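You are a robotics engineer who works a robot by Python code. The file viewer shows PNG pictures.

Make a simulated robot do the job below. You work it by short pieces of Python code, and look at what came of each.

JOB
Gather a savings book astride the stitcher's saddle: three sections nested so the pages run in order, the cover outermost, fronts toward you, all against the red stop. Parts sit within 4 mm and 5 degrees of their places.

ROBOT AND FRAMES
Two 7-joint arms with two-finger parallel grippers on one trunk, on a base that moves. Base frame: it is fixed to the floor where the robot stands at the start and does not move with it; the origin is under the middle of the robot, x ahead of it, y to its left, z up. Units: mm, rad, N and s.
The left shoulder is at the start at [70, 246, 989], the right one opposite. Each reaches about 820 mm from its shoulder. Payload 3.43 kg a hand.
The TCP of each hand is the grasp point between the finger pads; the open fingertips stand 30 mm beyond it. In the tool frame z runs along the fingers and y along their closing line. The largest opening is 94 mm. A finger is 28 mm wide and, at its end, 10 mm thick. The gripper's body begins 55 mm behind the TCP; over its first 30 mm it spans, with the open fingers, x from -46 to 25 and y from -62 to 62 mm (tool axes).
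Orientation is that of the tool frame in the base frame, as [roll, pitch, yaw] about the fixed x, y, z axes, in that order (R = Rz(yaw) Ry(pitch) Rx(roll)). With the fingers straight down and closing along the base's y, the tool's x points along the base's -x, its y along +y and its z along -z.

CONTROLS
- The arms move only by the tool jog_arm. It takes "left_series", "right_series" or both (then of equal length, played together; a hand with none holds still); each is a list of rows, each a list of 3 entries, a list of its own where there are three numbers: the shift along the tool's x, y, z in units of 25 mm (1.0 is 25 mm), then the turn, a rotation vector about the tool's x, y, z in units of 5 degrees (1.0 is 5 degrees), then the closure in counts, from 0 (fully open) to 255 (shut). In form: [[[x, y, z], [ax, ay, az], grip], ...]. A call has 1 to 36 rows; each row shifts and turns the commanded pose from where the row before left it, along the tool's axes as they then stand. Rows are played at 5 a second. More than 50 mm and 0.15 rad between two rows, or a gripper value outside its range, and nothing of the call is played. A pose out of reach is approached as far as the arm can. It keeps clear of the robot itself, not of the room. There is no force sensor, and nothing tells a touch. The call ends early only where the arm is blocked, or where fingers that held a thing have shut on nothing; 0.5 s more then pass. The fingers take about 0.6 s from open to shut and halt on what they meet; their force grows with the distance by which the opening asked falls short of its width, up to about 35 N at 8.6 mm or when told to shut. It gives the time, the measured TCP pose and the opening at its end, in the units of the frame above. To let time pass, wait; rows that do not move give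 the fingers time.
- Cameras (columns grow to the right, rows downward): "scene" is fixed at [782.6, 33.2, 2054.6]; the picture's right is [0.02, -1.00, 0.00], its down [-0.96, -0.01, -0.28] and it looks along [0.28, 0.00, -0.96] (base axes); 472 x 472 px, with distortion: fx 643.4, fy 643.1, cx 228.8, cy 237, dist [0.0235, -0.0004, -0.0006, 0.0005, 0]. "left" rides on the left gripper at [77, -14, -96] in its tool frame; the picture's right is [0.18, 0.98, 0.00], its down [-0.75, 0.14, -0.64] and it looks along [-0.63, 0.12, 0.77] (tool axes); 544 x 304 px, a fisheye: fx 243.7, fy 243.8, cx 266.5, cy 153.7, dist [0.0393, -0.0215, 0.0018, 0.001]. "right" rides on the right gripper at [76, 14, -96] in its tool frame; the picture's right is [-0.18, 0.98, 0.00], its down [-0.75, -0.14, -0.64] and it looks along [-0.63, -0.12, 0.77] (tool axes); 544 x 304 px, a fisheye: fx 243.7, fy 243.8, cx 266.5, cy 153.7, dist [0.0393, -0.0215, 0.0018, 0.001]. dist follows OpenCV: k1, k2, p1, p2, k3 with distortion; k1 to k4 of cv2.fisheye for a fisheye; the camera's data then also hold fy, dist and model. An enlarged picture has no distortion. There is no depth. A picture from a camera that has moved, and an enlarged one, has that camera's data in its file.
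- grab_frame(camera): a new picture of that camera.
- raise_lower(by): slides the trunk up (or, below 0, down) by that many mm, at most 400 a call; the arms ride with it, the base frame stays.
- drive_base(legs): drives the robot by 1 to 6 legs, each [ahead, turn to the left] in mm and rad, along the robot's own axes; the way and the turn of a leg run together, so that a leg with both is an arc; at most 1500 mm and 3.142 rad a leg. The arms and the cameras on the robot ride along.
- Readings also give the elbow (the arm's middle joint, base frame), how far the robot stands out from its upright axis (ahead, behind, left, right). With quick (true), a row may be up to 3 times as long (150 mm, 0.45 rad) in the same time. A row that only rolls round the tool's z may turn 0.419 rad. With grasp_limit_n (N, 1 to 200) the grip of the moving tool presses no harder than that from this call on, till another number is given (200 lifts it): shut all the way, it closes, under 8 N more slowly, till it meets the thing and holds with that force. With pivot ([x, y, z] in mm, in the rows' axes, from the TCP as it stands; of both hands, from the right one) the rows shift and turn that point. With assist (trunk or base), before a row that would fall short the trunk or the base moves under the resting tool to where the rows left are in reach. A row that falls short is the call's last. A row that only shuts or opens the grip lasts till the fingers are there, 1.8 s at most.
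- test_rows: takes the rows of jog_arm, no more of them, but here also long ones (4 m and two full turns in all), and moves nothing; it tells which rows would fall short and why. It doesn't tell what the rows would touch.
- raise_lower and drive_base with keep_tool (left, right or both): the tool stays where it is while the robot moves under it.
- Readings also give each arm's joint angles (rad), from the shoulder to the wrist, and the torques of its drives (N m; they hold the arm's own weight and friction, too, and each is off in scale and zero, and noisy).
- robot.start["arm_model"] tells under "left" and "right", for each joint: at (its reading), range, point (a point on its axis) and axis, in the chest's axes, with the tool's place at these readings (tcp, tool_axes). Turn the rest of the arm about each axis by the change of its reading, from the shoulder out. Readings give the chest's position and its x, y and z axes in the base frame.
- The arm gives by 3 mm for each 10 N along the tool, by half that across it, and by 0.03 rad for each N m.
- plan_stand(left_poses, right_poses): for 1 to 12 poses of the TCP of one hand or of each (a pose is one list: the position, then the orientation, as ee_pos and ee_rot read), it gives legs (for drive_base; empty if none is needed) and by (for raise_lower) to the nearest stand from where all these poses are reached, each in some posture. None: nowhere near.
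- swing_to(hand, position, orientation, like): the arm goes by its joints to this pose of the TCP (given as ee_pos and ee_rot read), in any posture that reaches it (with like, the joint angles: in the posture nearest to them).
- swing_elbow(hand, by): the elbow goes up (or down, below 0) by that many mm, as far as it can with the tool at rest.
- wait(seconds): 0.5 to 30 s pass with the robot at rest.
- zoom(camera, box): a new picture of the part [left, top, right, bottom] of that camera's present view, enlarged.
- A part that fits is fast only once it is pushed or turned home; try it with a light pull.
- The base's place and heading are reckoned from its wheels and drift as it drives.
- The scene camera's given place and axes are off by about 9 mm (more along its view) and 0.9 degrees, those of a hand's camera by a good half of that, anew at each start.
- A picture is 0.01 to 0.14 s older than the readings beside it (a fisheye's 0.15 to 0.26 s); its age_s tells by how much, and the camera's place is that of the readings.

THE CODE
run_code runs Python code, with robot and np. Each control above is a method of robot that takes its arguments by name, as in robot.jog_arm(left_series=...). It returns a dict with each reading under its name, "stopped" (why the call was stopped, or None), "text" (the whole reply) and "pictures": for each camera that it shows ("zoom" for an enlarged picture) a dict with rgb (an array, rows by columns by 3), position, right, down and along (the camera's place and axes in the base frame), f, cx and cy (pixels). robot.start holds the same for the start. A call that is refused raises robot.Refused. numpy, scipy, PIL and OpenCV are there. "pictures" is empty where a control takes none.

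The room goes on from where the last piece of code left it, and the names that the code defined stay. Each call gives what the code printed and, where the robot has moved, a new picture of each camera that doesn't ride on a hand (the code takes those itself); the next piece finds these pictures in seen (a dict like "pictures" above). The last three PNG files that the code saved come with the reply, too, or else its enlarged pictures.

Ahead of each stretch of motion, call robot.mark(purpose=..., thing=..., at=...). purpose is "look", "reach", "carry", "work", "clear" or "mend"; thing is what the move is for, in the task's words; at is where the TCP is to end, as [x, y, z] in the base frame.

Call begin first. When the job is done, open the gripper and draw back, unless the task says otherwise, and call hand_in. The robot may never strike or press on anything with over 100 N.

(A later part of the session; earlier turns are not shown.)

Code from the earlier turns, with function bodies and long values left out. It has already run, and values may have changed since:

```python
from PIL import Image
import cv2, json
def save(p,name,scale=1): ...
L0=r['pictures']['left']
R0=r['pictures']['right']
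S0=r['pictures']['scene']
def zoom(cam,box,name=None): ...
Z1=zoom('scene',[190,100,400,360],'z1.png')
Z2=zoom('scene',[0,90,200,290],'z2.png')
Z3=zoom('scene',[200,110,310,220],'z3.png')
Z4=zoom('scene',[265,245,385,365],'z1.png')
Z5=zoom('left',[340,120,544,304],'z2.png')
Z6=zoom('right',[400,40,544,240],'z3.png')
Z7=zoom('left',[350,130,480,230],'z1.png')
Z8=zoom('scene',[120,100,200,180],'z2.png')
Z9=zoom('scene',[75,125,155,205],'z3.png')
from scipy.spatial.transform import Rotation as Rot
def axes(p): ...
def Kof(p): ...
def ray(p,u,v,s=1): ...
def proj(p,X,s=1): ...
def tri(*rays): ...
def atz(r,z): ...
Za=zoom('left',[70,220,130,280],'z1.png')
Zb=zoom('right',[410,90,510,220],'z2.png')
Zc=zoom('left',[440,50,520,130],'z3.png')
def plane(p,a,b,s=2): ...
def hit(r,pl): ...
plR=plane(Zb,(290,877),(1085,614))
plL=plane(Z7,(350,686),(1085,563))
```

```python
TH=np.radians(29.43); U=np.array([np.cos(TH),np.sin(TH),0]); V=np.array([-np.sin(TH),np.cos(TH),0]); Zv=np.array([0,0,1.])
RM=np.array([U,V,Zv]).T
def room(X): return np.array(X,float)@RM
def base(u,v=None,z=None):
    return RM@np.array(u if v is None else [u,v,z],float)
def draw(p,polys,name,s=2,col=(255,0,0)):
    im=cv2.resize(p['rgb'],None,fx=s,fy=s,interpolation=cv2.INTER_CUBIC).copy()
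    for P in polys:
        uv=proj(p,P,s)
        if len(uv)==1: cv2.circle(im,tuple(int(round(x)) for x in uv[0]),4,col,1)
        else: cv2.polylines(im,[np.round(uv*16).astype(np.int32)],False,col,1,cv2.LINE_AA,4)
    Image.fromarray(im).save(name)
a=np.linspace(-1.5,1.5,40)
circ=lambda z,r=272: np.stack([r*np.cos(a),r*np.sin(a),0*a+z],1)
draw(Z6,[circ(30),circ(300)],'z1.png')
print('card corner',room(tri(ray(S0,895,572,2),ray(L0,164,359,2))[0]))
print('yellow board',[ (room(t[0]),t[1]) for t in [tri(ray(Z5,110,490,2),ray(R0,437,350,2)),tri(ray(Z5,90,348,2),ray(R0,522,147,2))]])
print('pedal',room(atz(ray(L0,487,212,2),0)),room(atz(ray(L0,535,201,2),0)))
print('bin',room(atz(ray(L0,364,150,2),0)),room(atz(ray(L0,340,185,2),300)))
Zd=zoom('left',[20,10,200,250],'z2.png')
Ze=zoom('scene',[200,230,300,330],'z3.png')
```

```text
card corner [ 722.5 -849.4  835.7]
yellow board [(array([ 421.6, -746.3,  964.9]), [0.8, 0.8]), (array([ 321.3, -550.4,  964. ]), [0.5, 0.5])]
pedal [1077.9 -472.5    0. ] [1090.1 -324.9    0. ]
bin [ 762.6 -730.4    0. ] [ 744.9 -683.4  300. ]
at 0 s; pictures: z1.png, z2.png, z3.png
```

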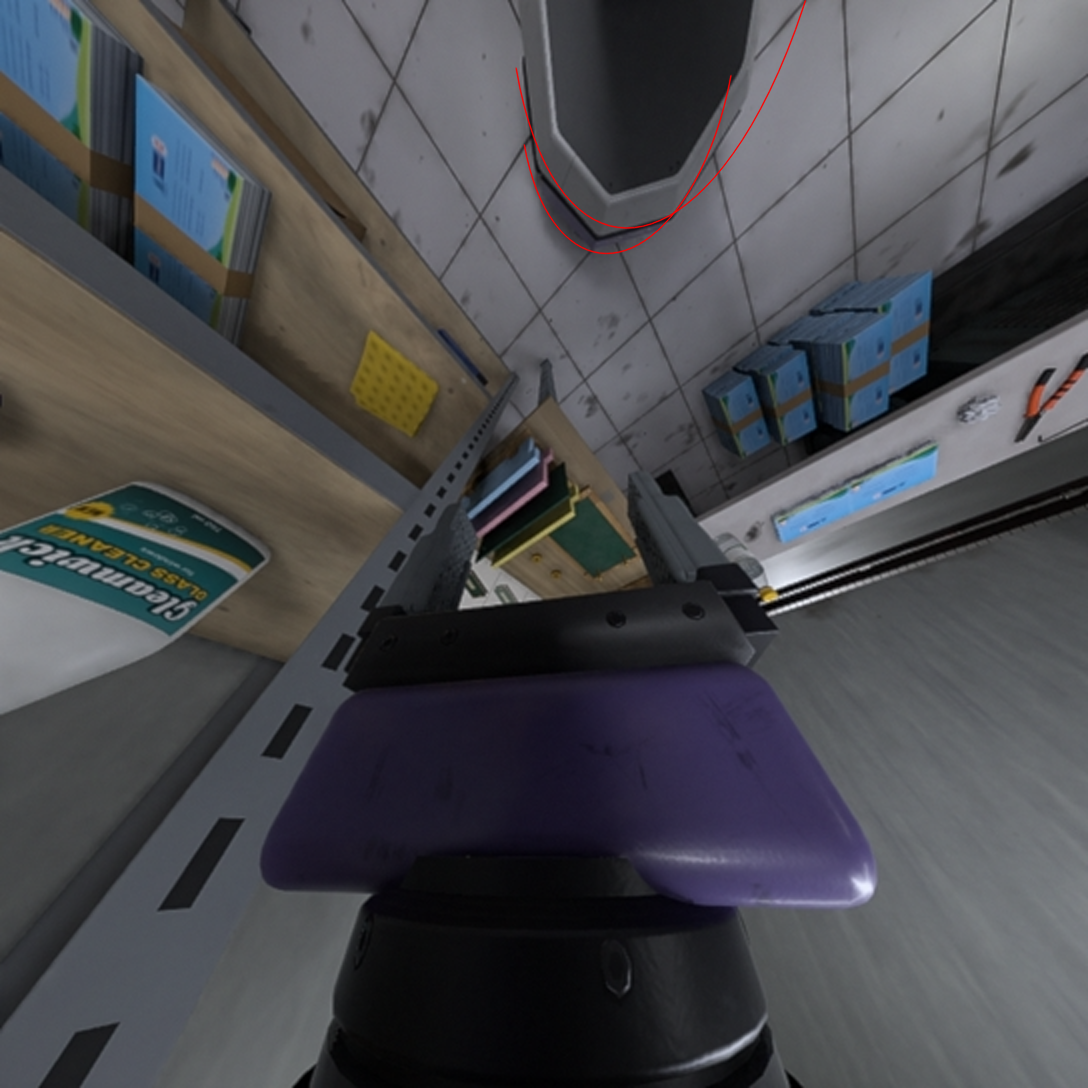

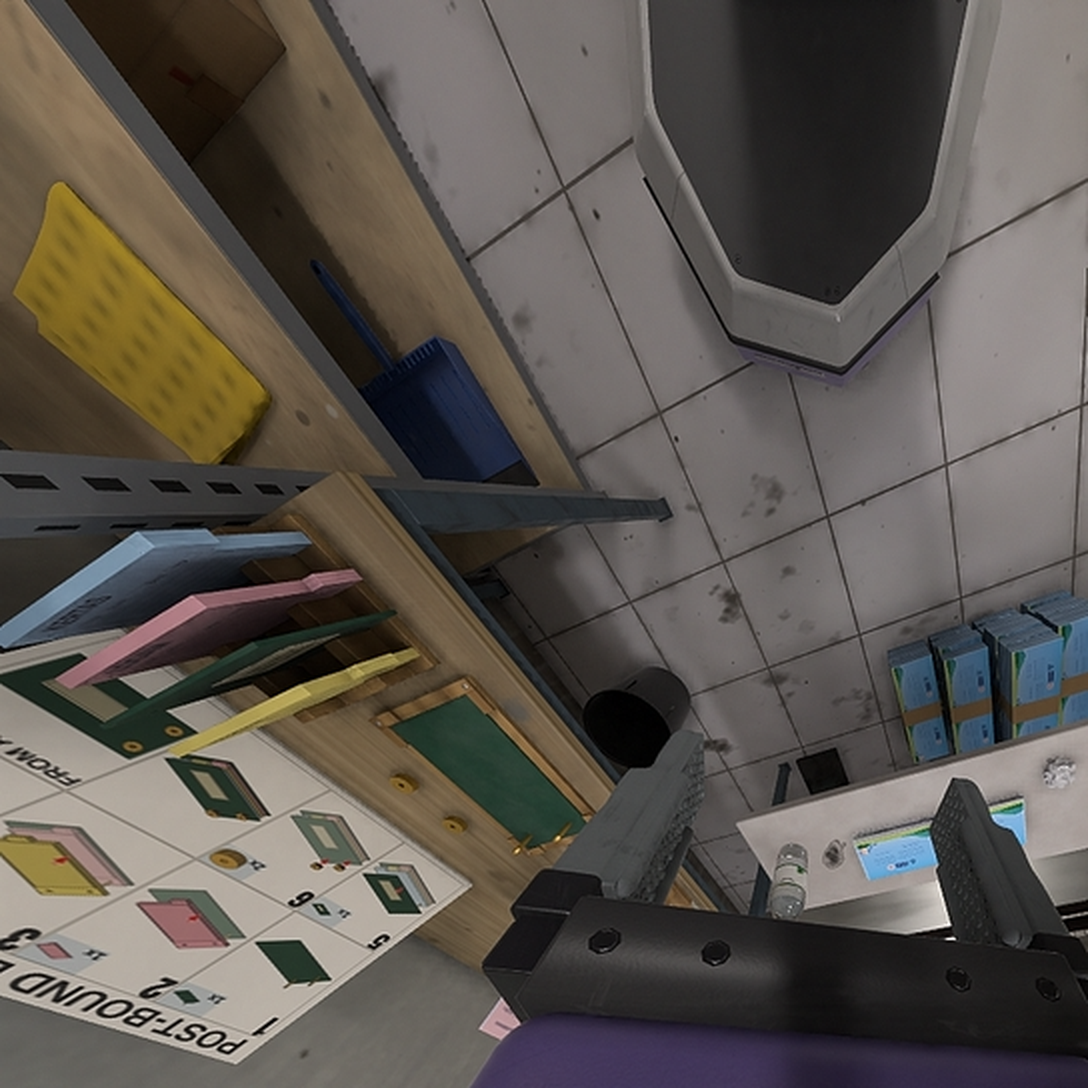

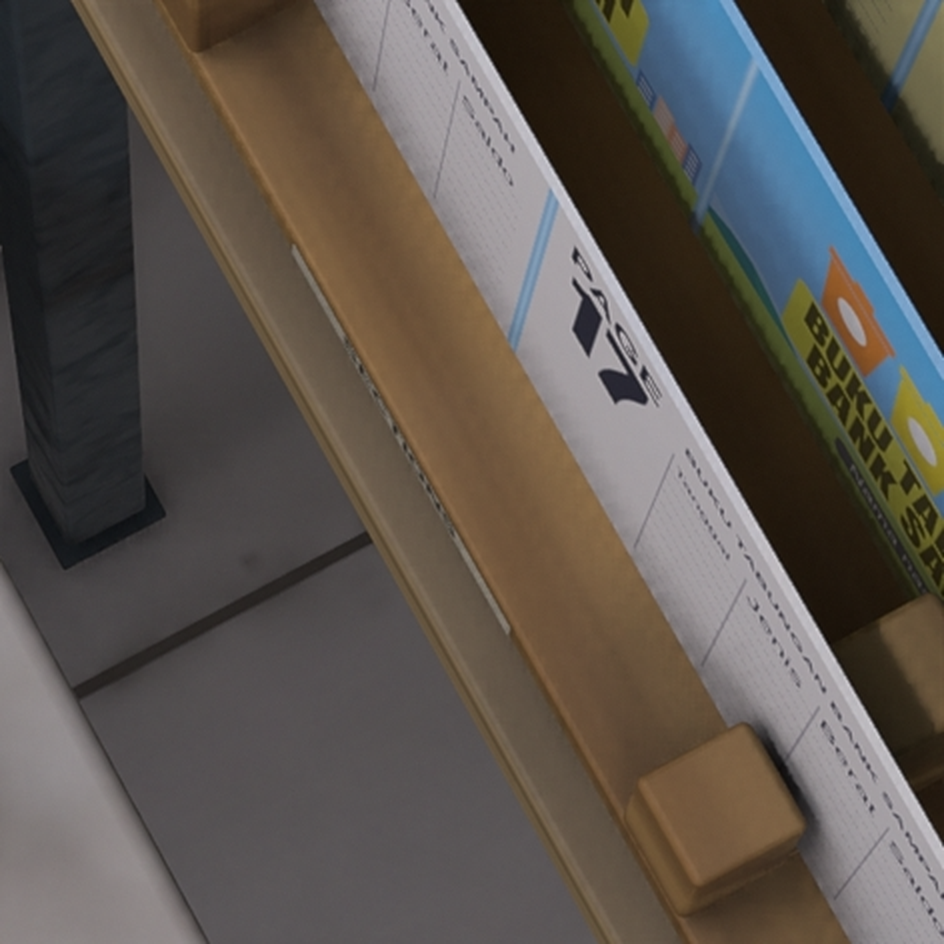

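```python
from scipy.optimize import least_squares
AM=robot.start['arm_model']
def fk(hand,q,full=False):
    m=AM[hand]; R=np.eye(3); t=np.zeros(3); pts=[]
    for i in range(7):
        a=np.array(m['axis'][i]);a=a/np.linalg.norm(a);p=np.array(m['point'][i])
        pts.append(R@p+t)
        Ri=Rot.from_rotvec(a*(q[i]-m['at'][i])).as_matrix()
        t=R@(p-Ri@p)+t; R=R@Ri
    P=R@np.array(m['tcp'])+t; Rt=R@np.array(m['tool_axes']).T
    return (P,Rt,pts) if full else (P,Rt)
def Rz(a): return Rot.from_euler('z',a).as_matrix()
RD=np.diag([-1.,1,-1])
def ik(hand,P,R,q0,w=2.0):
    lo,hi=np.array(AM[hand]['range']).T
    def f(q):
        p,r=fk(hand,q); return np.r_[p-P,300*Rot.from_matrix(r@R.T).as_rotvec(),w*(q-q0)]
    s=least_squares(f,np.clip(q0,lo+.031,hi-.031),bounds=(lo+.03,hi-.03))
    return s.x,np.linalg.norm(s.fun[:6])
q0=np.array(AM['left']['at'])
def trial(u0,v0,hd,zc,flip):
    C=base(u0,v0,zc);Rc=Rz(TH+np.radians(hd)); q=q0.copy(); out=[]
    P0,_=fk('left',q0); prev=np.r_[room(C+Rc@P0),hd]
    for tgt in [(931,-620,1055,0),(931,-620,1200,0),(1296,-218,950,90),(1296,-218,810,90),(931,-543,972,0),(931,-658,1200,0)]:
        tgt=np.array(tgt,float);tgt[3]+=flip
        for s in np.linspace(0,1,6)[1:]:
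            x=prev+(tgt-prev)*s
            q,e=ik('left',Rc.T@(base(x[:3])-C),Rc.T@Rz(TH+np.radians(x[3]))@RD,q)
        prev=tgt; el=room(C+Rc@fk('left',q,True)[2][3])
        print('  ',tgt,np.round(q,2).tolist(),round(e,1),el)
for hd in (-50,-65):
  for flip in (0,-180):
    print(hd,flip); trial(520,-190,hd,1150,flip)
```

```text
-50 0
   [ 931. -620. 1055.    0.] [2.35, -0.36, 0.13, 1.04, 0.59, -1.5, 1.61] 0.0 [ 809.5 -315.7 1318.6]
   [ 931. -620. 1200.    0.] [2.35, -0.3, 0.2, 0.62, 0.76, -2.08, 1.94] 0.0 [ 823.5 -309.2 1322.2]
   [1296. -218.  950.   90.] [2.19, 0.38, -0.56, 1.14, 0.63, -1.23, 2.01] 0.0 [ 994.4 -180.6 1282.8]
   [1296. -218.  810.   90.] [1.84, 0.46, -0.43, 0.99, 0.66, -1.03, 1.91] 0.0 [1022.5 -188.2 1192.5]
   [ 931. -543.  972.    0.] [2.47, -0.27, 0.2, 1.54, 0.38, -1.04, 1.42] 0.0 [ 816.5 -288.4 1348.7]
   [ 931. -658. 1200.    0.] [2.09, -0.34, 0.32, 0.19, 0.73, -2.33, 2.14] 16.4 [ 833.4 -342.8 1259.3]
-50 -180
   [ 931. -620. 1055. -180.] [2.11, 0.06, 0.91, 1.04, -0.28, -1.67, -1.05] 0.0 [ 915.8 -286.7 1283.3]
   [ 931. -620. 1200. -180.] [2.2, -0.07, 0.97, 0.62, 0.06, -2.2, -0.91] 0.0 [ 874.2 -300.2 1304.7]
   [1296. -218.  950.  -90.] [2.3, 0.99, 0.29, 1.14, -0.51, -1.44, -0.51] 0.0 [1027.2  -43.2 1239.9]
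   [1296. -218.  810.  -90.] [1.85, 0.93, 0.41, 0.99, -0.49, -1.13, -0.69] 0.0 [1043.7  -80.8 1174. ]
   [ 931. -543.  972. -180.] [2.13, 0.32, 0.86, 1.54, -0.58, -1.36, -1.0] 0.0 [ 966.4 -232.  1283.8]
   [ 931. -658. 1200. -180.] [2.04, -0.28, 1.06, 0.19, 0.04, -2.38, -0.9] 16.5 [ 833.6 -342.8 1259.2]
-65 0
   [ 931. -620. 1055.    0.] [2.56, -0.16, -0.0, 1.46, 0.51, -1.29, 1.51] 0.0 [ 808.7 -334.1 1371.9]
   [ 931. -620. 1200.    0.] [2.66, -0.11, 0.02, 1.18, 0.64, -1.78, 1.75] 0.0 [ 810.1 -306.7 1391.9]
   [1296. -218.  950.   90.] [2.46, 0.61, -0.86, 1.33, 0.54, -1.11, 1.87] 0.0 [1007.  -212.7 1310.9]
   [1296. -218.  810.   90.] [2.1, 0.8, -0.61, 1.2, 0.52, -0.88, 1.78] 0.0 [1046.1 -216.2 1224.3]
   [ 931. -543.  972.    0.] [2.61, -0.03, 0.05, 1.85, 0.24, -0.88, 1.42] 0.0 [ 836.5 -309.7 1384.3]
   [ 931. -658. 1200.    0.] [2.5, -0.07, 0.14, 0.93, 0.58, -1.9, 1.89] 0.0 [ 835.1 -337.3 1363.3]
-65 -180
   [ 931. -620. 1055. -180.] [2.25, 0.52, 0.85, 1.46, -0.46, -1.62, -0.87] 0.0 [ 978.  -291.9 1299.1]
   [ 931. -620. 1200. -180.] [2.41, 0.41, 0.89, 1.18, -0.11, -2.03, -0.79] 0.0 [ 942.4 -287.9 1341.6]
   [1296. -218.  950.  -90.] [2.81, 1.89, 0.68, 1.33, -1.13, -2.27, -0.06] 0.0 [1026.5  -29.  1073.4]
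   [1296. -218.  810.  -90.] [2.94, 2.04, 0.38, 1.2, -1.46, -1.86, -0.34] 0.0 [1012.3  -40.2 1025.7]
   [ 931. -543.  972. -180.] [2.22, 0.79, 0.81, 1.85, -0.78, -1.45, -0.77] 0.0 [1024.2 -237.9 1266.9]
   [ 931. -658. 1200. -180.] [2.28, 0.3, 0.97, 0.93, -0.1, -2.13, -0.79] 0.0 [ 924.2 -329.4 1321.3]
at 0 s; pictures: none, as the robot has not moved
```

```python
def arc(s,L,dth,n=20):
    out=[];x,y,h=s
    for i in range(n):
        x+=L/n*np.cos(h+dth/n/2);y+=L/n*np.sin(h+dth/n/2);h+=dth/n;out.append((x,y,h))
    return out
goal=base(535,-195,0);gh=TH+np.radians(-60)
def f(p):
    a=arc((2.7,.3,-.002),p[0],p[1]);b=arc(a[-1],p[2],p[3])
    return [b[-1][0]-goal[0],b[-1][1]-goal[1],500*(b[-1][2]-gh),0.1*(p[0]-0.8*p[2])]
sol=least_squares(f,[280,.4,280,-.9]).x;print(sol.round(3).tolist())
# shelf post from both hand cameras
pl=plane(Zd,(0,537),(240,527)); pl0=plane(Zd,(0,452),(320,473))
for q_ in [(325,210),(130,500)]: print('post edge',room(hit(ray(R0,*q_,2),pl0)))
for q_ in [(380,215),(215,490)]: print('post edge',room(hit(ray(R0,*q_,2),pl)))
a=arc((2.7,.3,-.002),sol[0],sol[1],5);b=arc(a[-1],sol[2],sol[3],10)
for s in a+b:
    T=lambda p: room(np.r_[s[0],s[1],0]+Rz(s[2])@np.array(p))[:2]
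    print(T([0,0,0]),round(np.degrees(s[2]-TH)),'Rcam',T([423,-290,0]),'Rel',T([206,-325,0]),'Lcam',T([451,126,0]),'bundle',round(np.linalg.norm(T([0,0,0])-[815,np.clip(T([0,0,0])[1],-55,400)])))
```

```text
[263.97, 0.623, 329.962, -1.155]
post edge [ 247.3 -637.5 1055.5]
post edge [ 238.4 -660.8 1243.5]
post edge [ 286.2 -660.7  983.2]
post edge [ 275.9 -700.9 1206.1]
[ 50.  -24.2] -22 Rcam [ 330.5 -453.5] Rel [ 116.5 -403.2] Lcam [514.9 -79.6] bundle 765
[ 99.9 -41.2] -15 Rcam [ 431.6 -432.4] Rel [ 213.1 -409. ] Lcam [568.2 -38.4] bundle 715
[151.6 -51.9] -8 Rcam [ 529.4 -398.8] Rel [ 309.6 -402.8] Lcam [615.9   9. ] bundle 663
[204.3 -56.1] -1 Rcam [ 622.2 -353.4] Rel [ 404.6 -384.6] Lcam [657.4  62.1] bundle 611
[257.  -53.8] 6 Rcam [ 708.6 -296.8] Rel [ 496.6 -354.8] Lcam [691.9 119.8] bundle 558
[289.9 -52.1] 0 Rcam [ 710.6 -345.5] Rel [ 493.3 -378.8] Lcam [742.   70.2] bundle 525
[322.9 -54.3] -7 Rcam [ 706.9 -394.2] Rel [ 487.2 -402.2] Lcam [786.   15.2] bundle 492
[355.3 -60.2] -14 Rcam [ 697.6 -442.1] Rel [ 478.5 -424.8] Lcam [823.3 -44.6] bundle 460
[386.9 -69.9] -20 Rcam [ 682.9 -488.7] Rel [ 467.3 -446.2] Lcam [ 853.6 -108.3] bundle 428
[417.1 -83.1] -27 Rcam [ 662.9 -533.2] Rel [ 453.6 -466.2] Lcam [ 876.3 -175. ] bundle 399
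[445.6 -99.7] -34 Rcam [ 638.  -575.2] Rel [ 437.8 -484.4] Lcam [ 891.1 -243.9] bundle 372
[ 472.  -119.5] -40 Rcam [ 608.3 -613.9] Rel [ 419.9 -500.8] Lcam [ 898. -314.] bundle 349
[ 496.  -142.2] -47 Rcam [ 574.4 -649. ] Rel [ 400.3 -514.9] Lcam [ 896.7 -384.5] bundle 331
[ 517.2 -167.5] -53 Rcam [ 536.7 -680. ] Rel [ 379.2 -526.7] Lcam [ 887.3 -454.4] bundle 318
[ 535.3 -195.1] -60 Rcam [ 495.6 -706.4] Rel [ 356.8 -536. ] Lcam [ 869.9 -522.7] bundle 313
at 0 s; pictures: none, as the robot has not moved
```

```python
goal=base(535,-195,0);gh=TH+np.radians(-57)
sol=least_squares(f,[280,.4,280,-.9]).x;print(sol.round(3).tolist())
endL=goal+Rz(gh)@np.array([528,140,1190.])
robot.mark(purpose='reach',thing='section with page 33',at=endL.tolist())
r=robot.drive_base(legs=[[float(sol[0]),float(sol[1])],[float(sol[2]*.72),float(sol[3]*.72)]]);print(r['text'])
R1=robot.grab_frame(camera='right')['pictures']['right'];save(R1,'r.png',2)
L1=robot.grab_frame(camera='left')['pictures']['left'];save(L1,'l.png',2)
print(room(R1['position']),room(L1['position']))
```

```text
[262.274, 0.595, 327.842, -1.074]
time: 4.5
left_ee_pos: [1027.1, 170.8, 1191.0]
left_ee_rot: [3.141, -0.002, 2.966]
left_width: 93.8
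left_joint angles: [2.585, -0.049, 0.401, 0.614, 0.901, -2.625, 1.379]
left_joint torques: [14.96, 3.34, 0.73, -6.79, -0.36, 0.19, -0.12]
left_elbow: [763.5, 298.4, 1219.8]
right_ee_pos: [922.3, -261.9, 1200.6]
right_ee_rot: [3.141, 0.0, 2.968]
right_width: 93.8
right_joint angles: [2.737, 0.314, 0.438, 0.859, 1.597, 2.602, 2.189]
right_joint torques: [13.37, -2.83, 1.99, -5.63, 0.03, 0.07, -0.18]
right_elbow: [625.4, -229.1, 1237.8]
trunk travel left (down, up): [-569.0, 271.0]
robot x, y, heading: [481.1, 127.0, -0.179]
stands out: [582.0, 272.0, 309.0, 393.0]
chest position: [480.9, 125.3, 987.9]
chest axes: [[0.9847, -0.1745, -0.0008], [0.1745, 0.9847, 0.0004], [0.0007, -0.0005, 1.0]]
[ 624.1 -621.2 1296.7] [ 910.5 -317.7 1285.3]
at 4 s; pictures: scene, r.png, l.png
```

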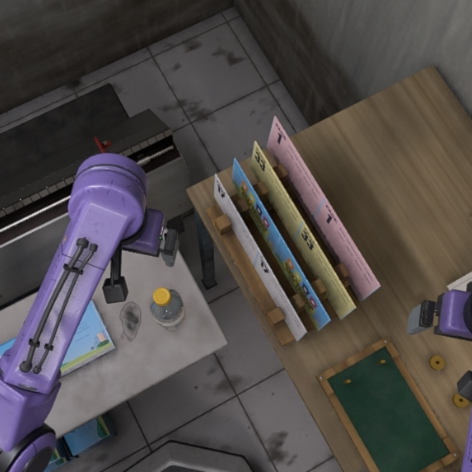

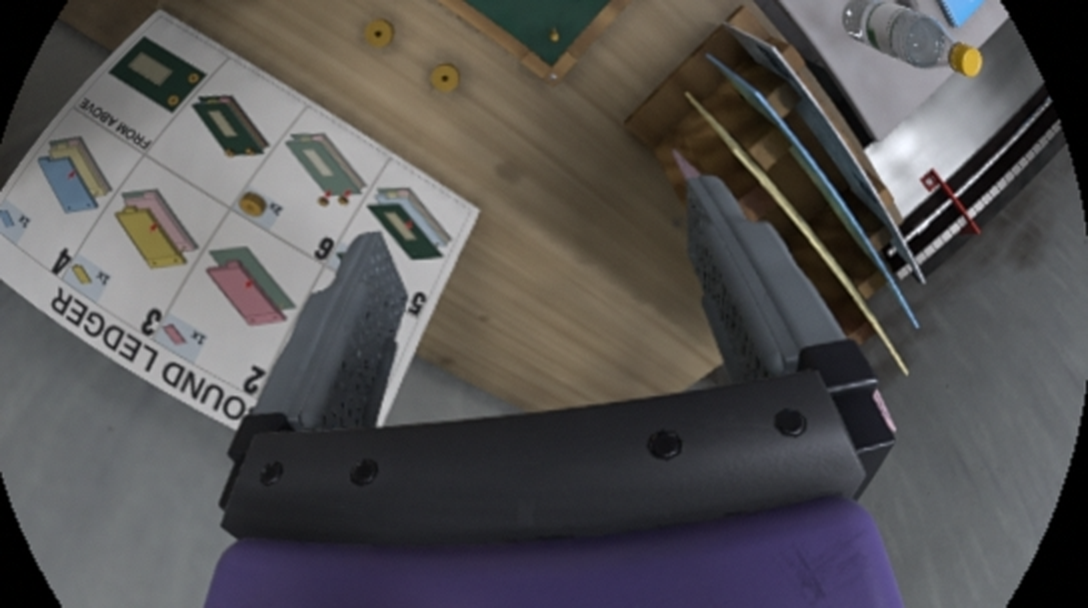

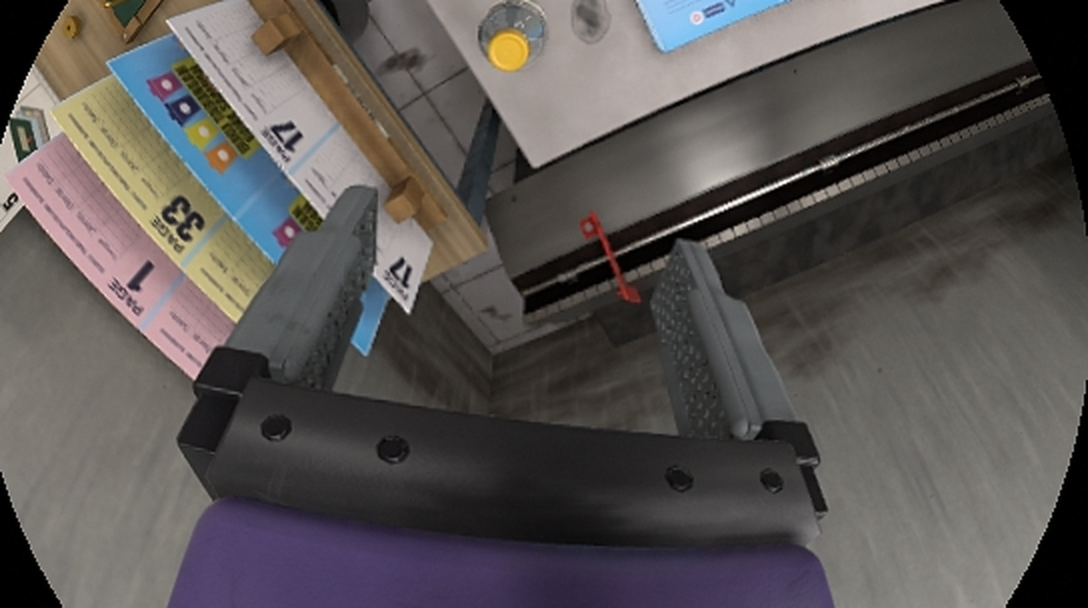

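```python
A1=zoom('right',[330,5,400,85],'z1.png')
A2=zoom('right',[430,70,500,160],'z2.png')
A3=zoom('left',[250,90,335,175],'z3.png')
for p in (A1,A2,A3): print(p['f'],p['cx'],p['cy'])
```

```text
1132.3 -276.9 877.4
802.7 -626.0 466.5
1497.3 103.5 409.4
at 4 s; pictures: z1.png, z2.png, z3.png
```

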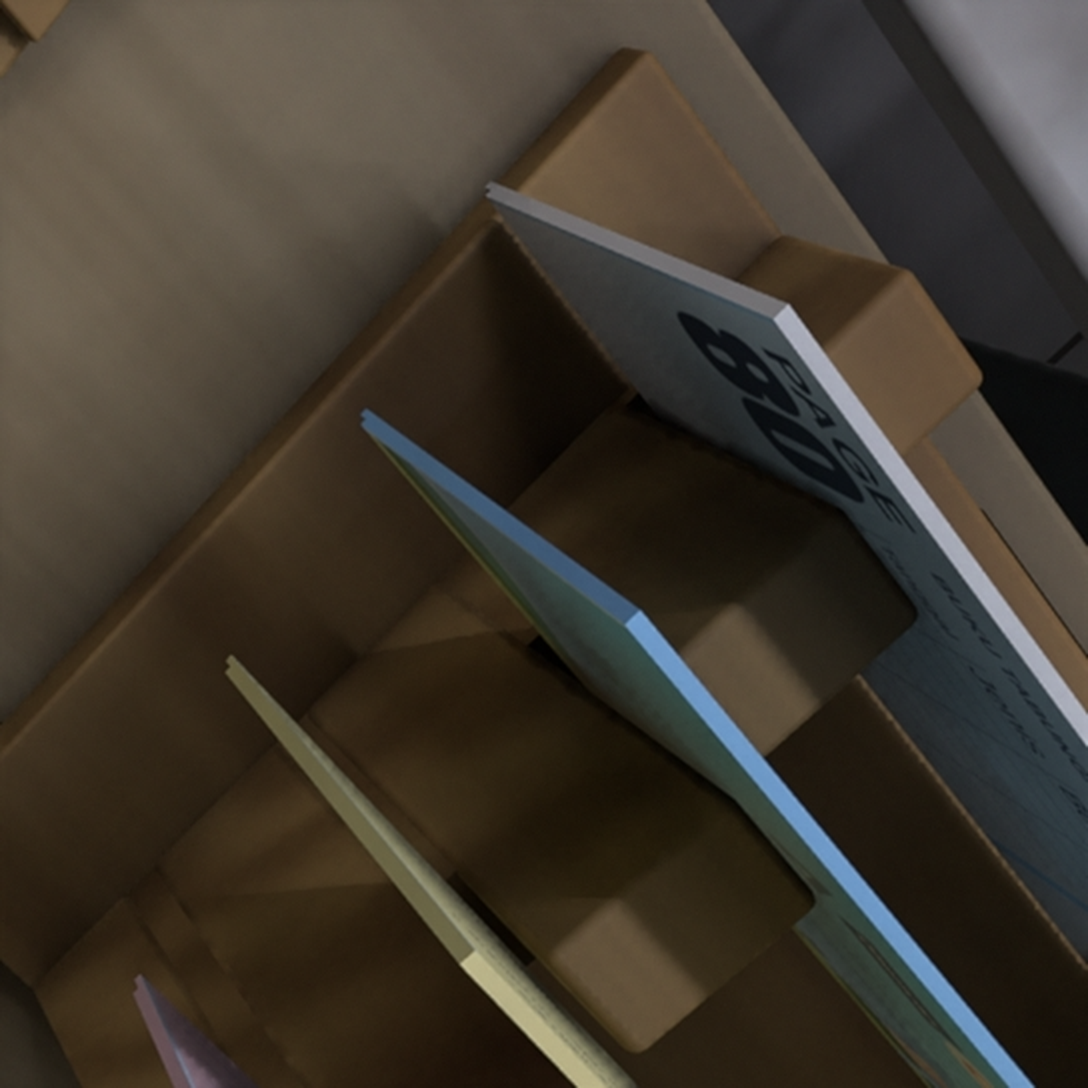

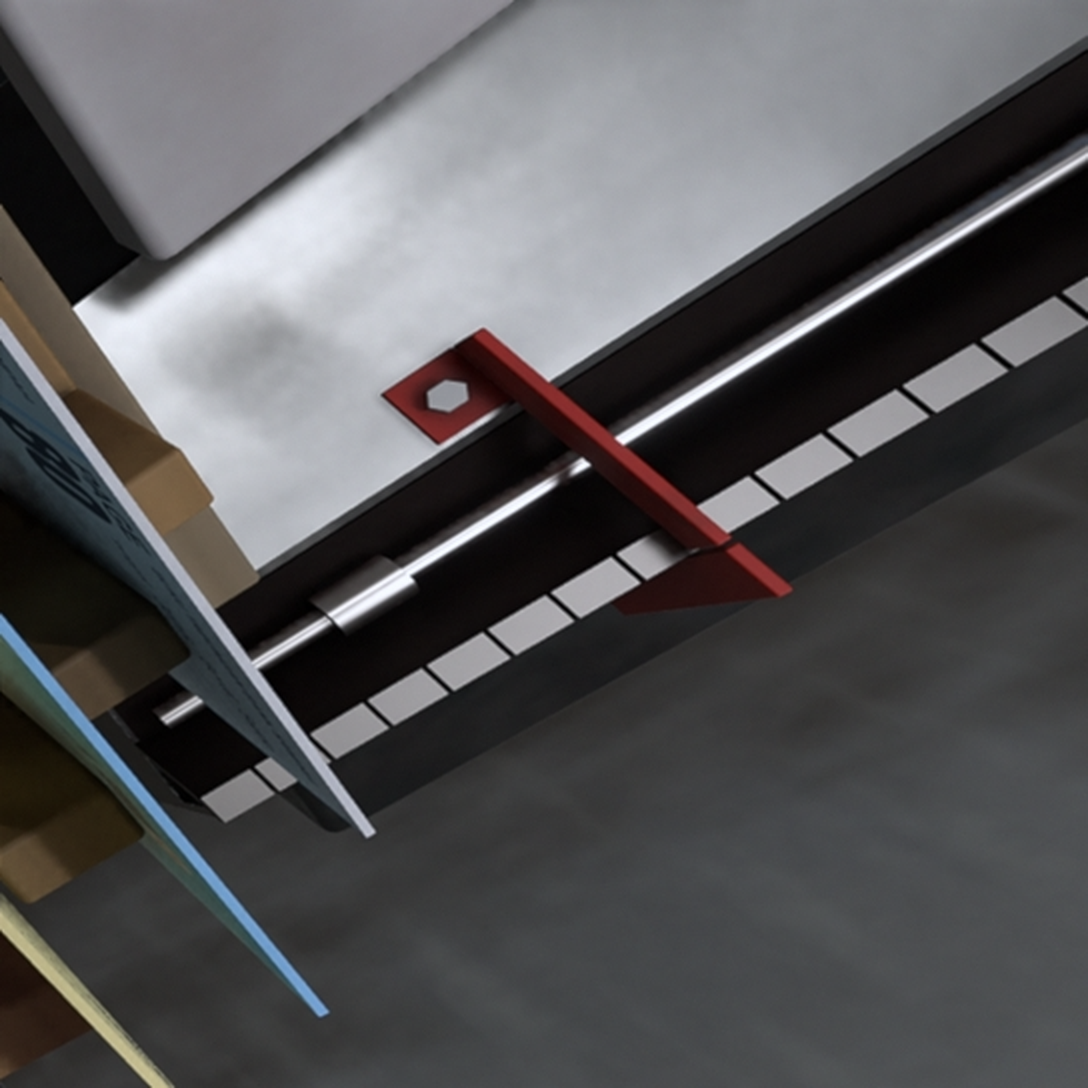

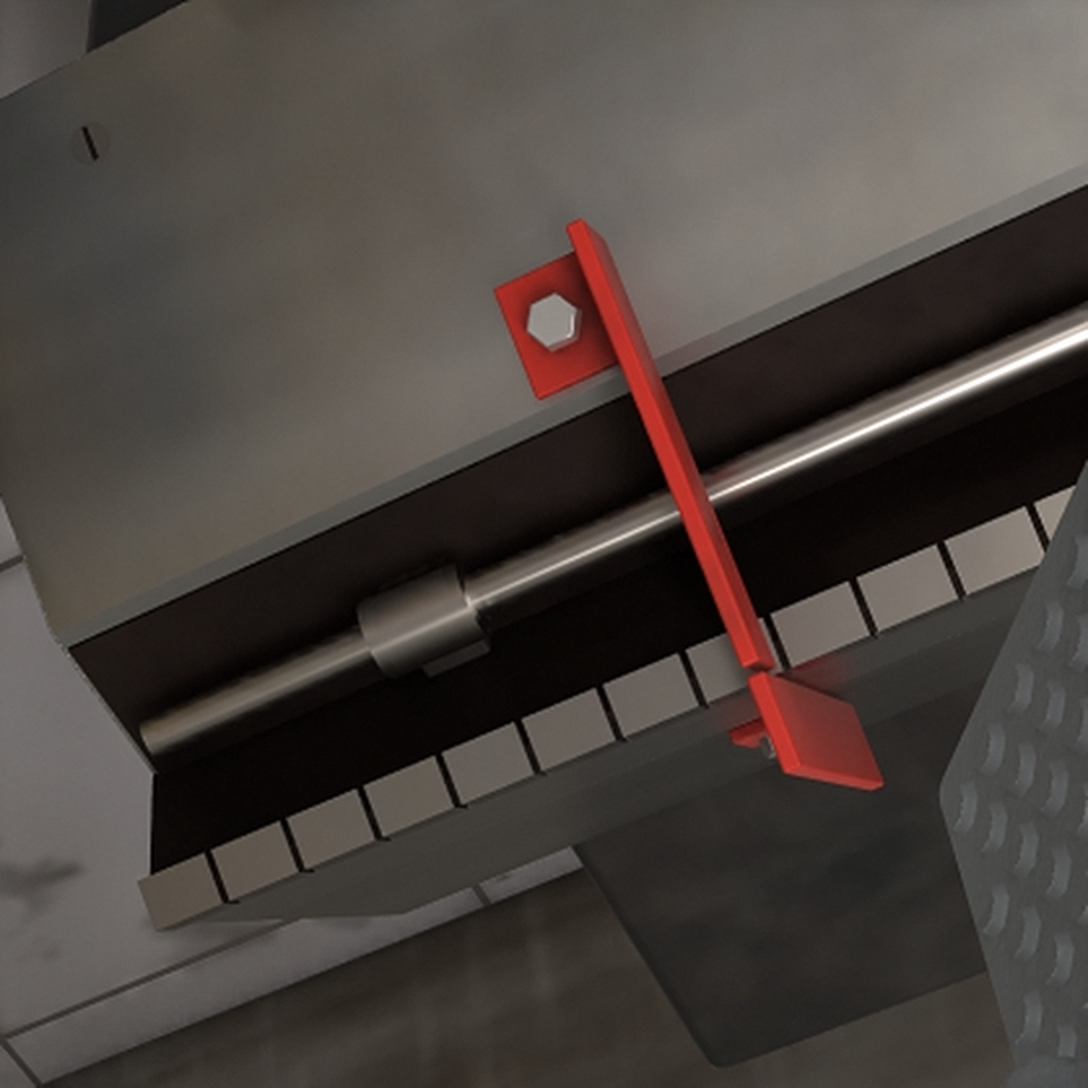

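```python
def zoomat(cam,p,X,half,name=None):
    u,v=proj(p,X)[0]; h,w=p['rgb'].shape[:2]
    u=np.clip(u,half,w-half);v=np.clip(v,half,h-half)
    return zoom(cam,[int(u-half),int(v-half),int(u+half),int(v+half)],name)
def along(p,u,v,s=2,d=400): o,dd=ray(p,u,v,s);return o+dd*d
B1=zoomat('right',R1,along(A1,510,200),10,'z1.png')
B2=zoomat('right',R1,along(A1,350,810),15,'z2.png')
B3=zoom('left',[165,80,245,185],'z3.png')
for p in (B1,B2,B3): print(p['f'],p['cx'],p['cy'])
def T(*a):
    X,e=tri(*[ray(p,u,v,2) for p,u,v in a]); return room(X),e
print('w top near',T((A1,783,313),(Z4,328,685),(L1,168,22)))
print('b top near',T((A1,633,619),(Z4,514,591),(L1,108,62)))
print('y top near',T((A1,468,957),(Z4,712,492),(L1,51,108)))
print('w top far',T((A2,370,834),(Z3,132,550),(L1,411,314)))
print('b top far',T((A2,324,1014),(Z3,298,412),(L1,365,355)))
print('w bot near',T((A1,491,182),(Z4,251,758)))
print('b bot near',T((A1,366,409),(Z4,420,678)))
print('y bot near',T((A1,232,655),(Z4,596,589)))
print('stop front',T((A2,478,333),(A3,575,223),(Z9,640,912)))
print('stop mid',T((A2,724,541),(A3,753,666),(Z9,407,447)))
print('stop back',T((A2,785,592),(A3,793,770),(Z9,353,335)))
print('stop backend',T((A3,875,788),(Z9,234,144)))
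print('ridge end',T((A2,226,822),(A3,158,929),(Z8,598,337)))
print('chain low end',T((A2,202,796),(A3,138,882),(Z8,622,397)))
print('apron top end',T((A3,70,648),(Z8,722,660)))
print('rod end',T((A2,165,718),(A3,147,738),(Z8,622,549)))
```

```text
2029.4 -683.6 1672.0
2029.4 -540.5 1131.7
1170.3 588.6 384.2
w top near (array([ 777.6, -546.9,  961.7]), [3.2, 9.7, 7.0])
b top near (array([ 773.3, -583.2, 1001.4]), [4.0, 9.4, 5.9])
y top near (array([ 769.2, -619.6, 1040.6]), [4.8, 9.5, 5.6])
w top far (array([1094.8, -542.3,  969. ]), [0.5, 1.9, 2.3])
b top far (array([1089.4, -578.7, 1009.2]), [0.5, 1.3, 1.0])
w bot near (array([ 772.8, -540.6,  858.9]), [5.4, 5.4])
b bot near (array([ 766.9, -576.7,  905.5]), [5.4, 5.4])
y bot near (array([ 761.7, -611.9,  951. ]), [4.7, 4.7])
stop front (array([1204.2, -391. ,  745.4]), [2.2, 4.6, 3.5])
stop mid (array([1273.9, -390.6,  813.9]), [3.1, 4.7, 3.3])
stop back (array([1289.3, -390.7,  830.2]), [3.3, 4.7, 3.4])
stop backend (array([1378.7, -391.7,  742.8]), [4.3, 4.3])
ridge end (array([1289.3, -536.6,  800.6]), [2.4, 1.7, 1.8])
chain low end (array([1280.4, -536.5,  792.7]), [2.9, 2.2, 1.7])
apron top end (array([1242.4, -534.1,  756.2]), [0.7, 0.7])
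rod end (array([1266.1, -526.5,  764.2]), [3.1, 2.3, 1.9])
at 4 s; pictures: z1.png, z2.png, z3.png
```

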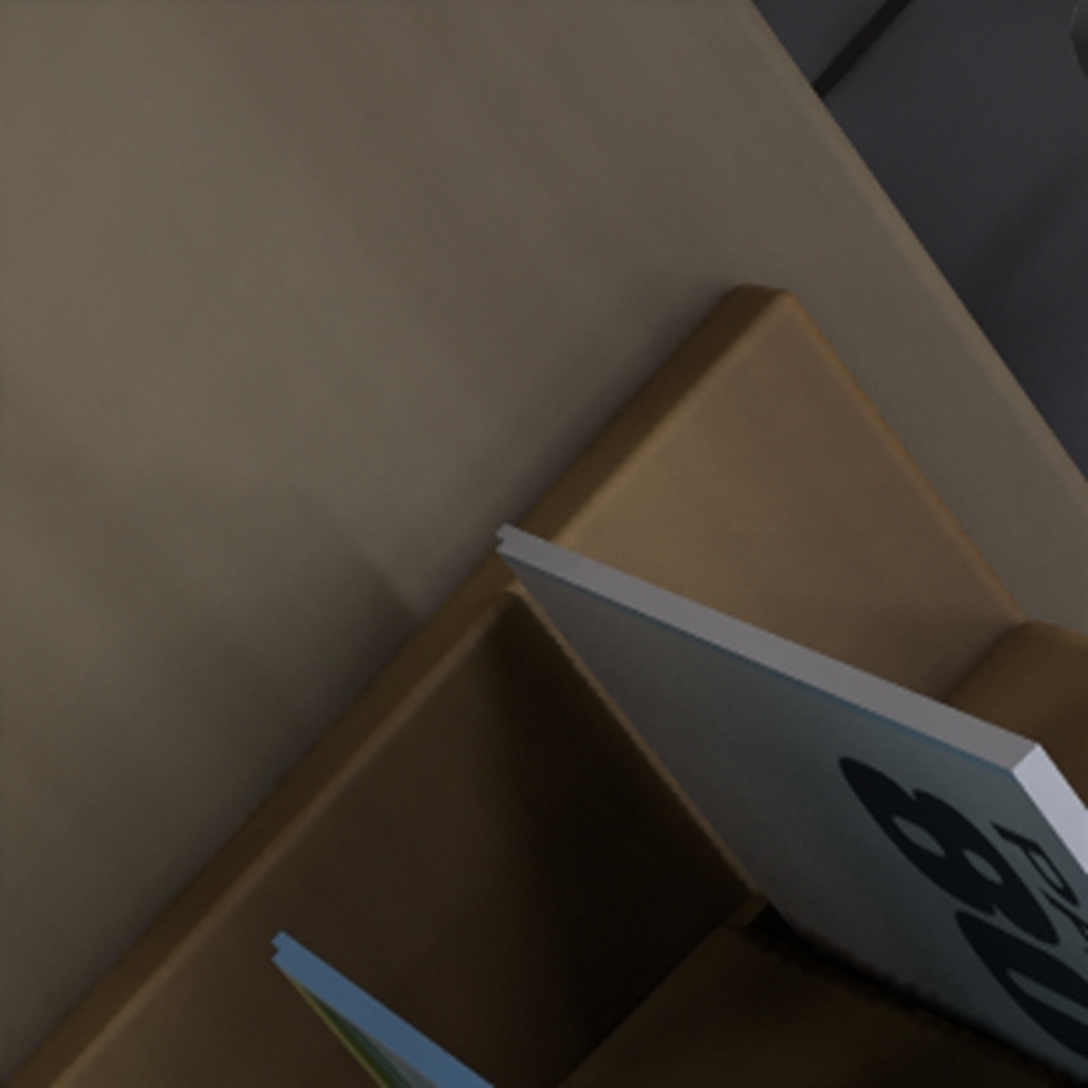

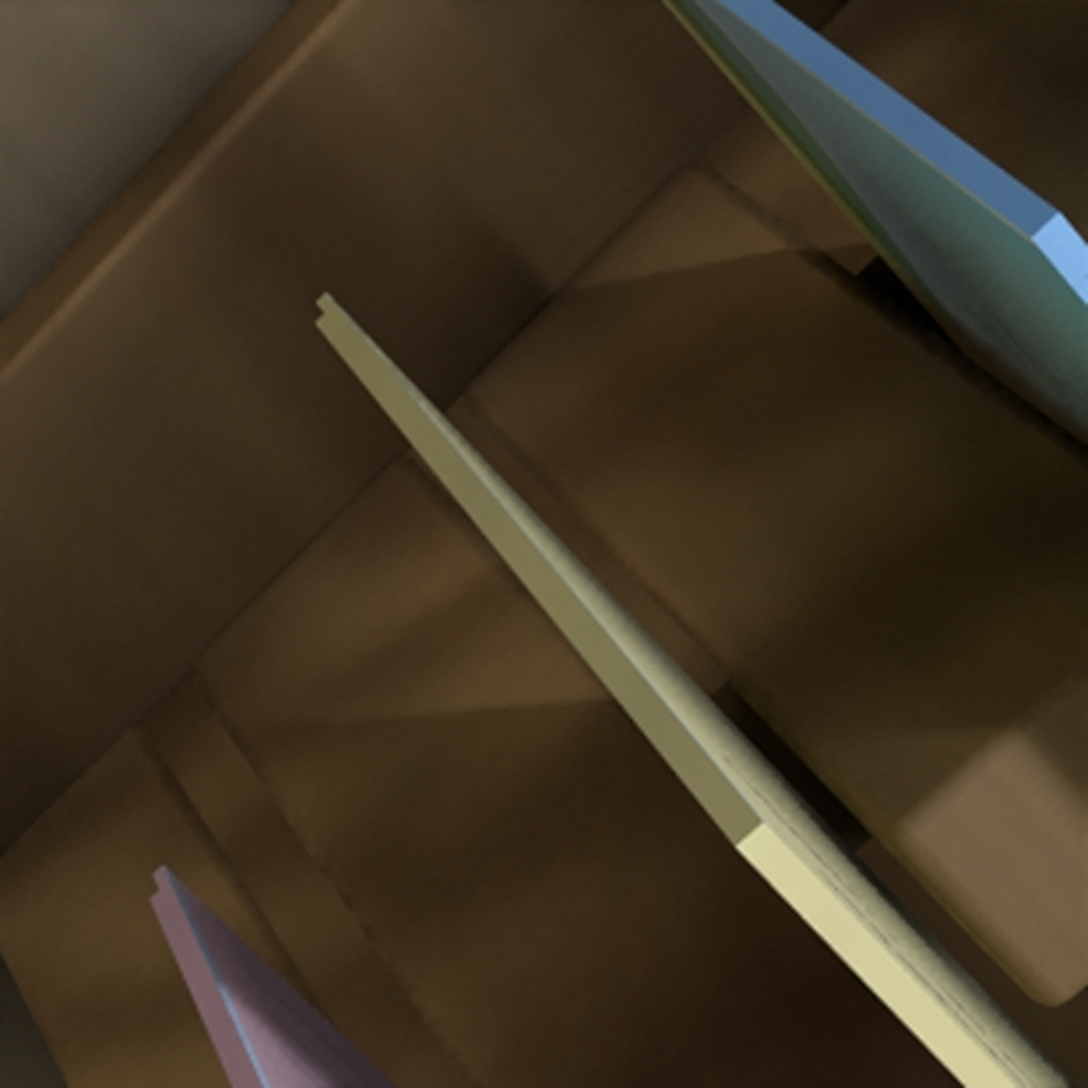

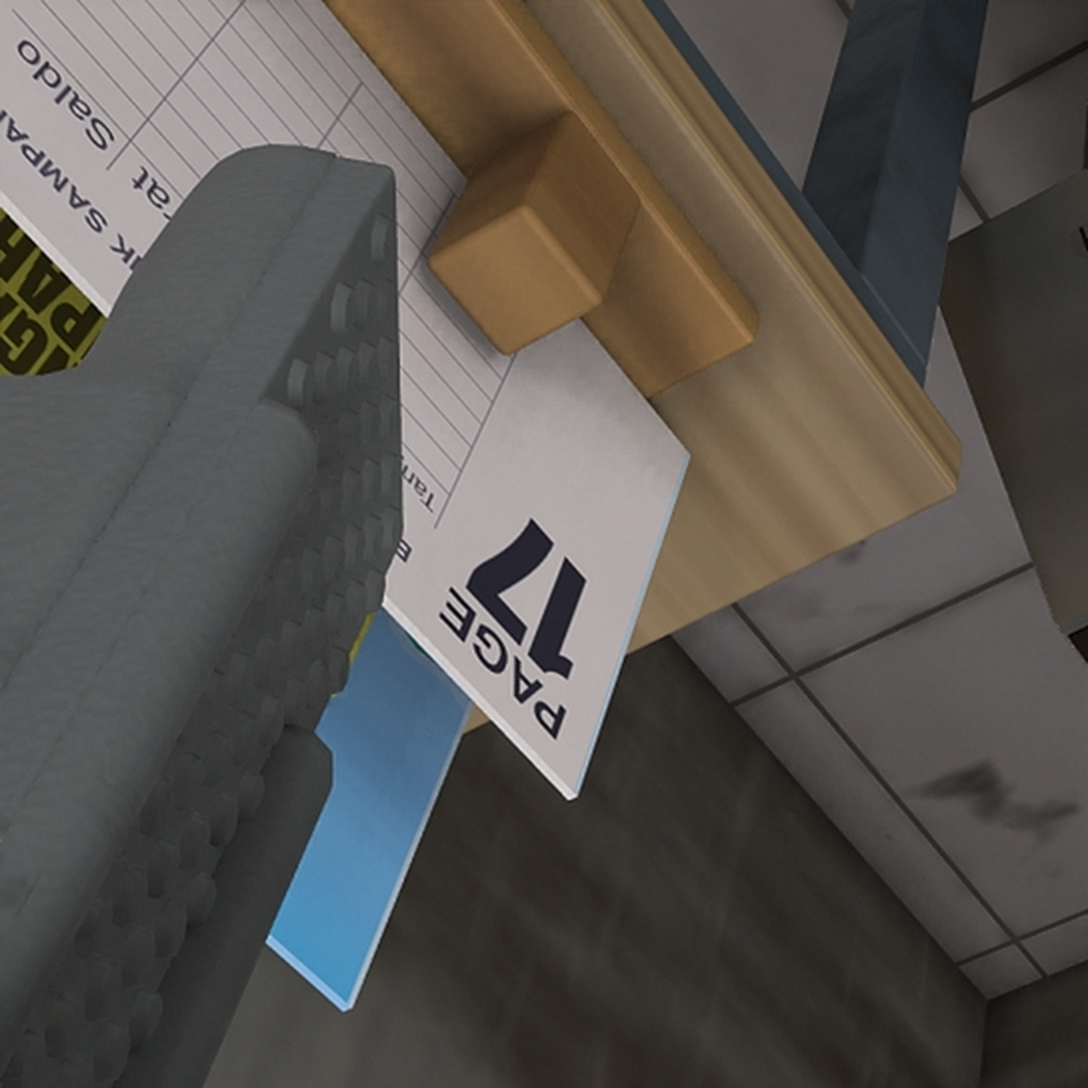

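```python
def onu(p,u,v,uu,s=2): return room(hit(ray(p,u,v,s),(U,uu)))
def onv(p,u,v,vv,s=2): return room(hit(ray(p,u,v,s),(V,vv)))
def onz(p,u,v,z,s=2): return room(atz(ray(p,u,v,s),z))
print('yellow');
for q_ in [(327,291),(316,301),(324,312),(315,322),(762,823),(736,847)]: print(np.round(onu(B2,*q_,769),2).tolist())
print('white')
for q_ in [(505,523),(495,534),(505,540),(497,551),(1036,743),(1012,771)]: print(np.round(onu(B1,*q_,777),2).tolist())
print('pink')
for q_ in [(163,865),(152,875),(159,890),(149,899)]: print(np.round(onu(B2,*q_,772),2).tolist())
print('peg w front top',T((B3,508,355),(Z1,219,411)),T((B3,430,259),(Z1,244,451)),T((B3,602,301),(Z1,181,433)))
print('w far bottom',T((B3,689,455),(Z3,122,740)),T((B3,576,794),(Z3,128,551)))
C1=zoomat('right',R1,along(A1,580,950),12,'z1.png')
im=C1['rgb'].astype(float); im=(255*(im/255)**0.55).astype(np.uint8); Image.fromarray(im).resize((1088,1088),Image.LANCZOS).save('z1.png')
C2=zoom('scene',[255,290,315,350],'z2.png')
C3=zoom('left',[110,0,170,50],'z3.png')
```

```text
yellow
[769.0, -615.4, 940.39]
[769.0, -616.44, 940.21]
[769.0, -616.58, 943.08]
[769.0, -617.52, 943.21]
[769.0, -618.9, 1050.5]
[769.0, -620.78, 1050.6]
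white
[777.0, -543.9, 858.72]
[777.0, -544.95, 858.77]
[777.0, -545.16, 861.8]
[777.0, -546.16, 862.25]
[777.0, -547.25, 969.44]
[777.0, -549.28, 969.99]
pink
[772.0, -649.58, 990.58]
[772.0, -650.62, 990.51]
[772.0, -650.76, 993.25]
[772.0, -651.7, 993.18]
peg w front top (array([1040.6, -532.2,  903.8]), [2.6, 2.6]) (array([1018.2, -534.2,  899. ]), [4.1, 4.1]) (array([1039. , -508.9,  906.2]), [2.8, 2.8])
w far bottom (array([1092. , -535.9,  865.9]), [1.7, 1.7]) (array([1093.5, -540.8,  971.3]), [1.4, 1.4])
at 4 s; pictures: z1.png, z2.png, z3.png
```

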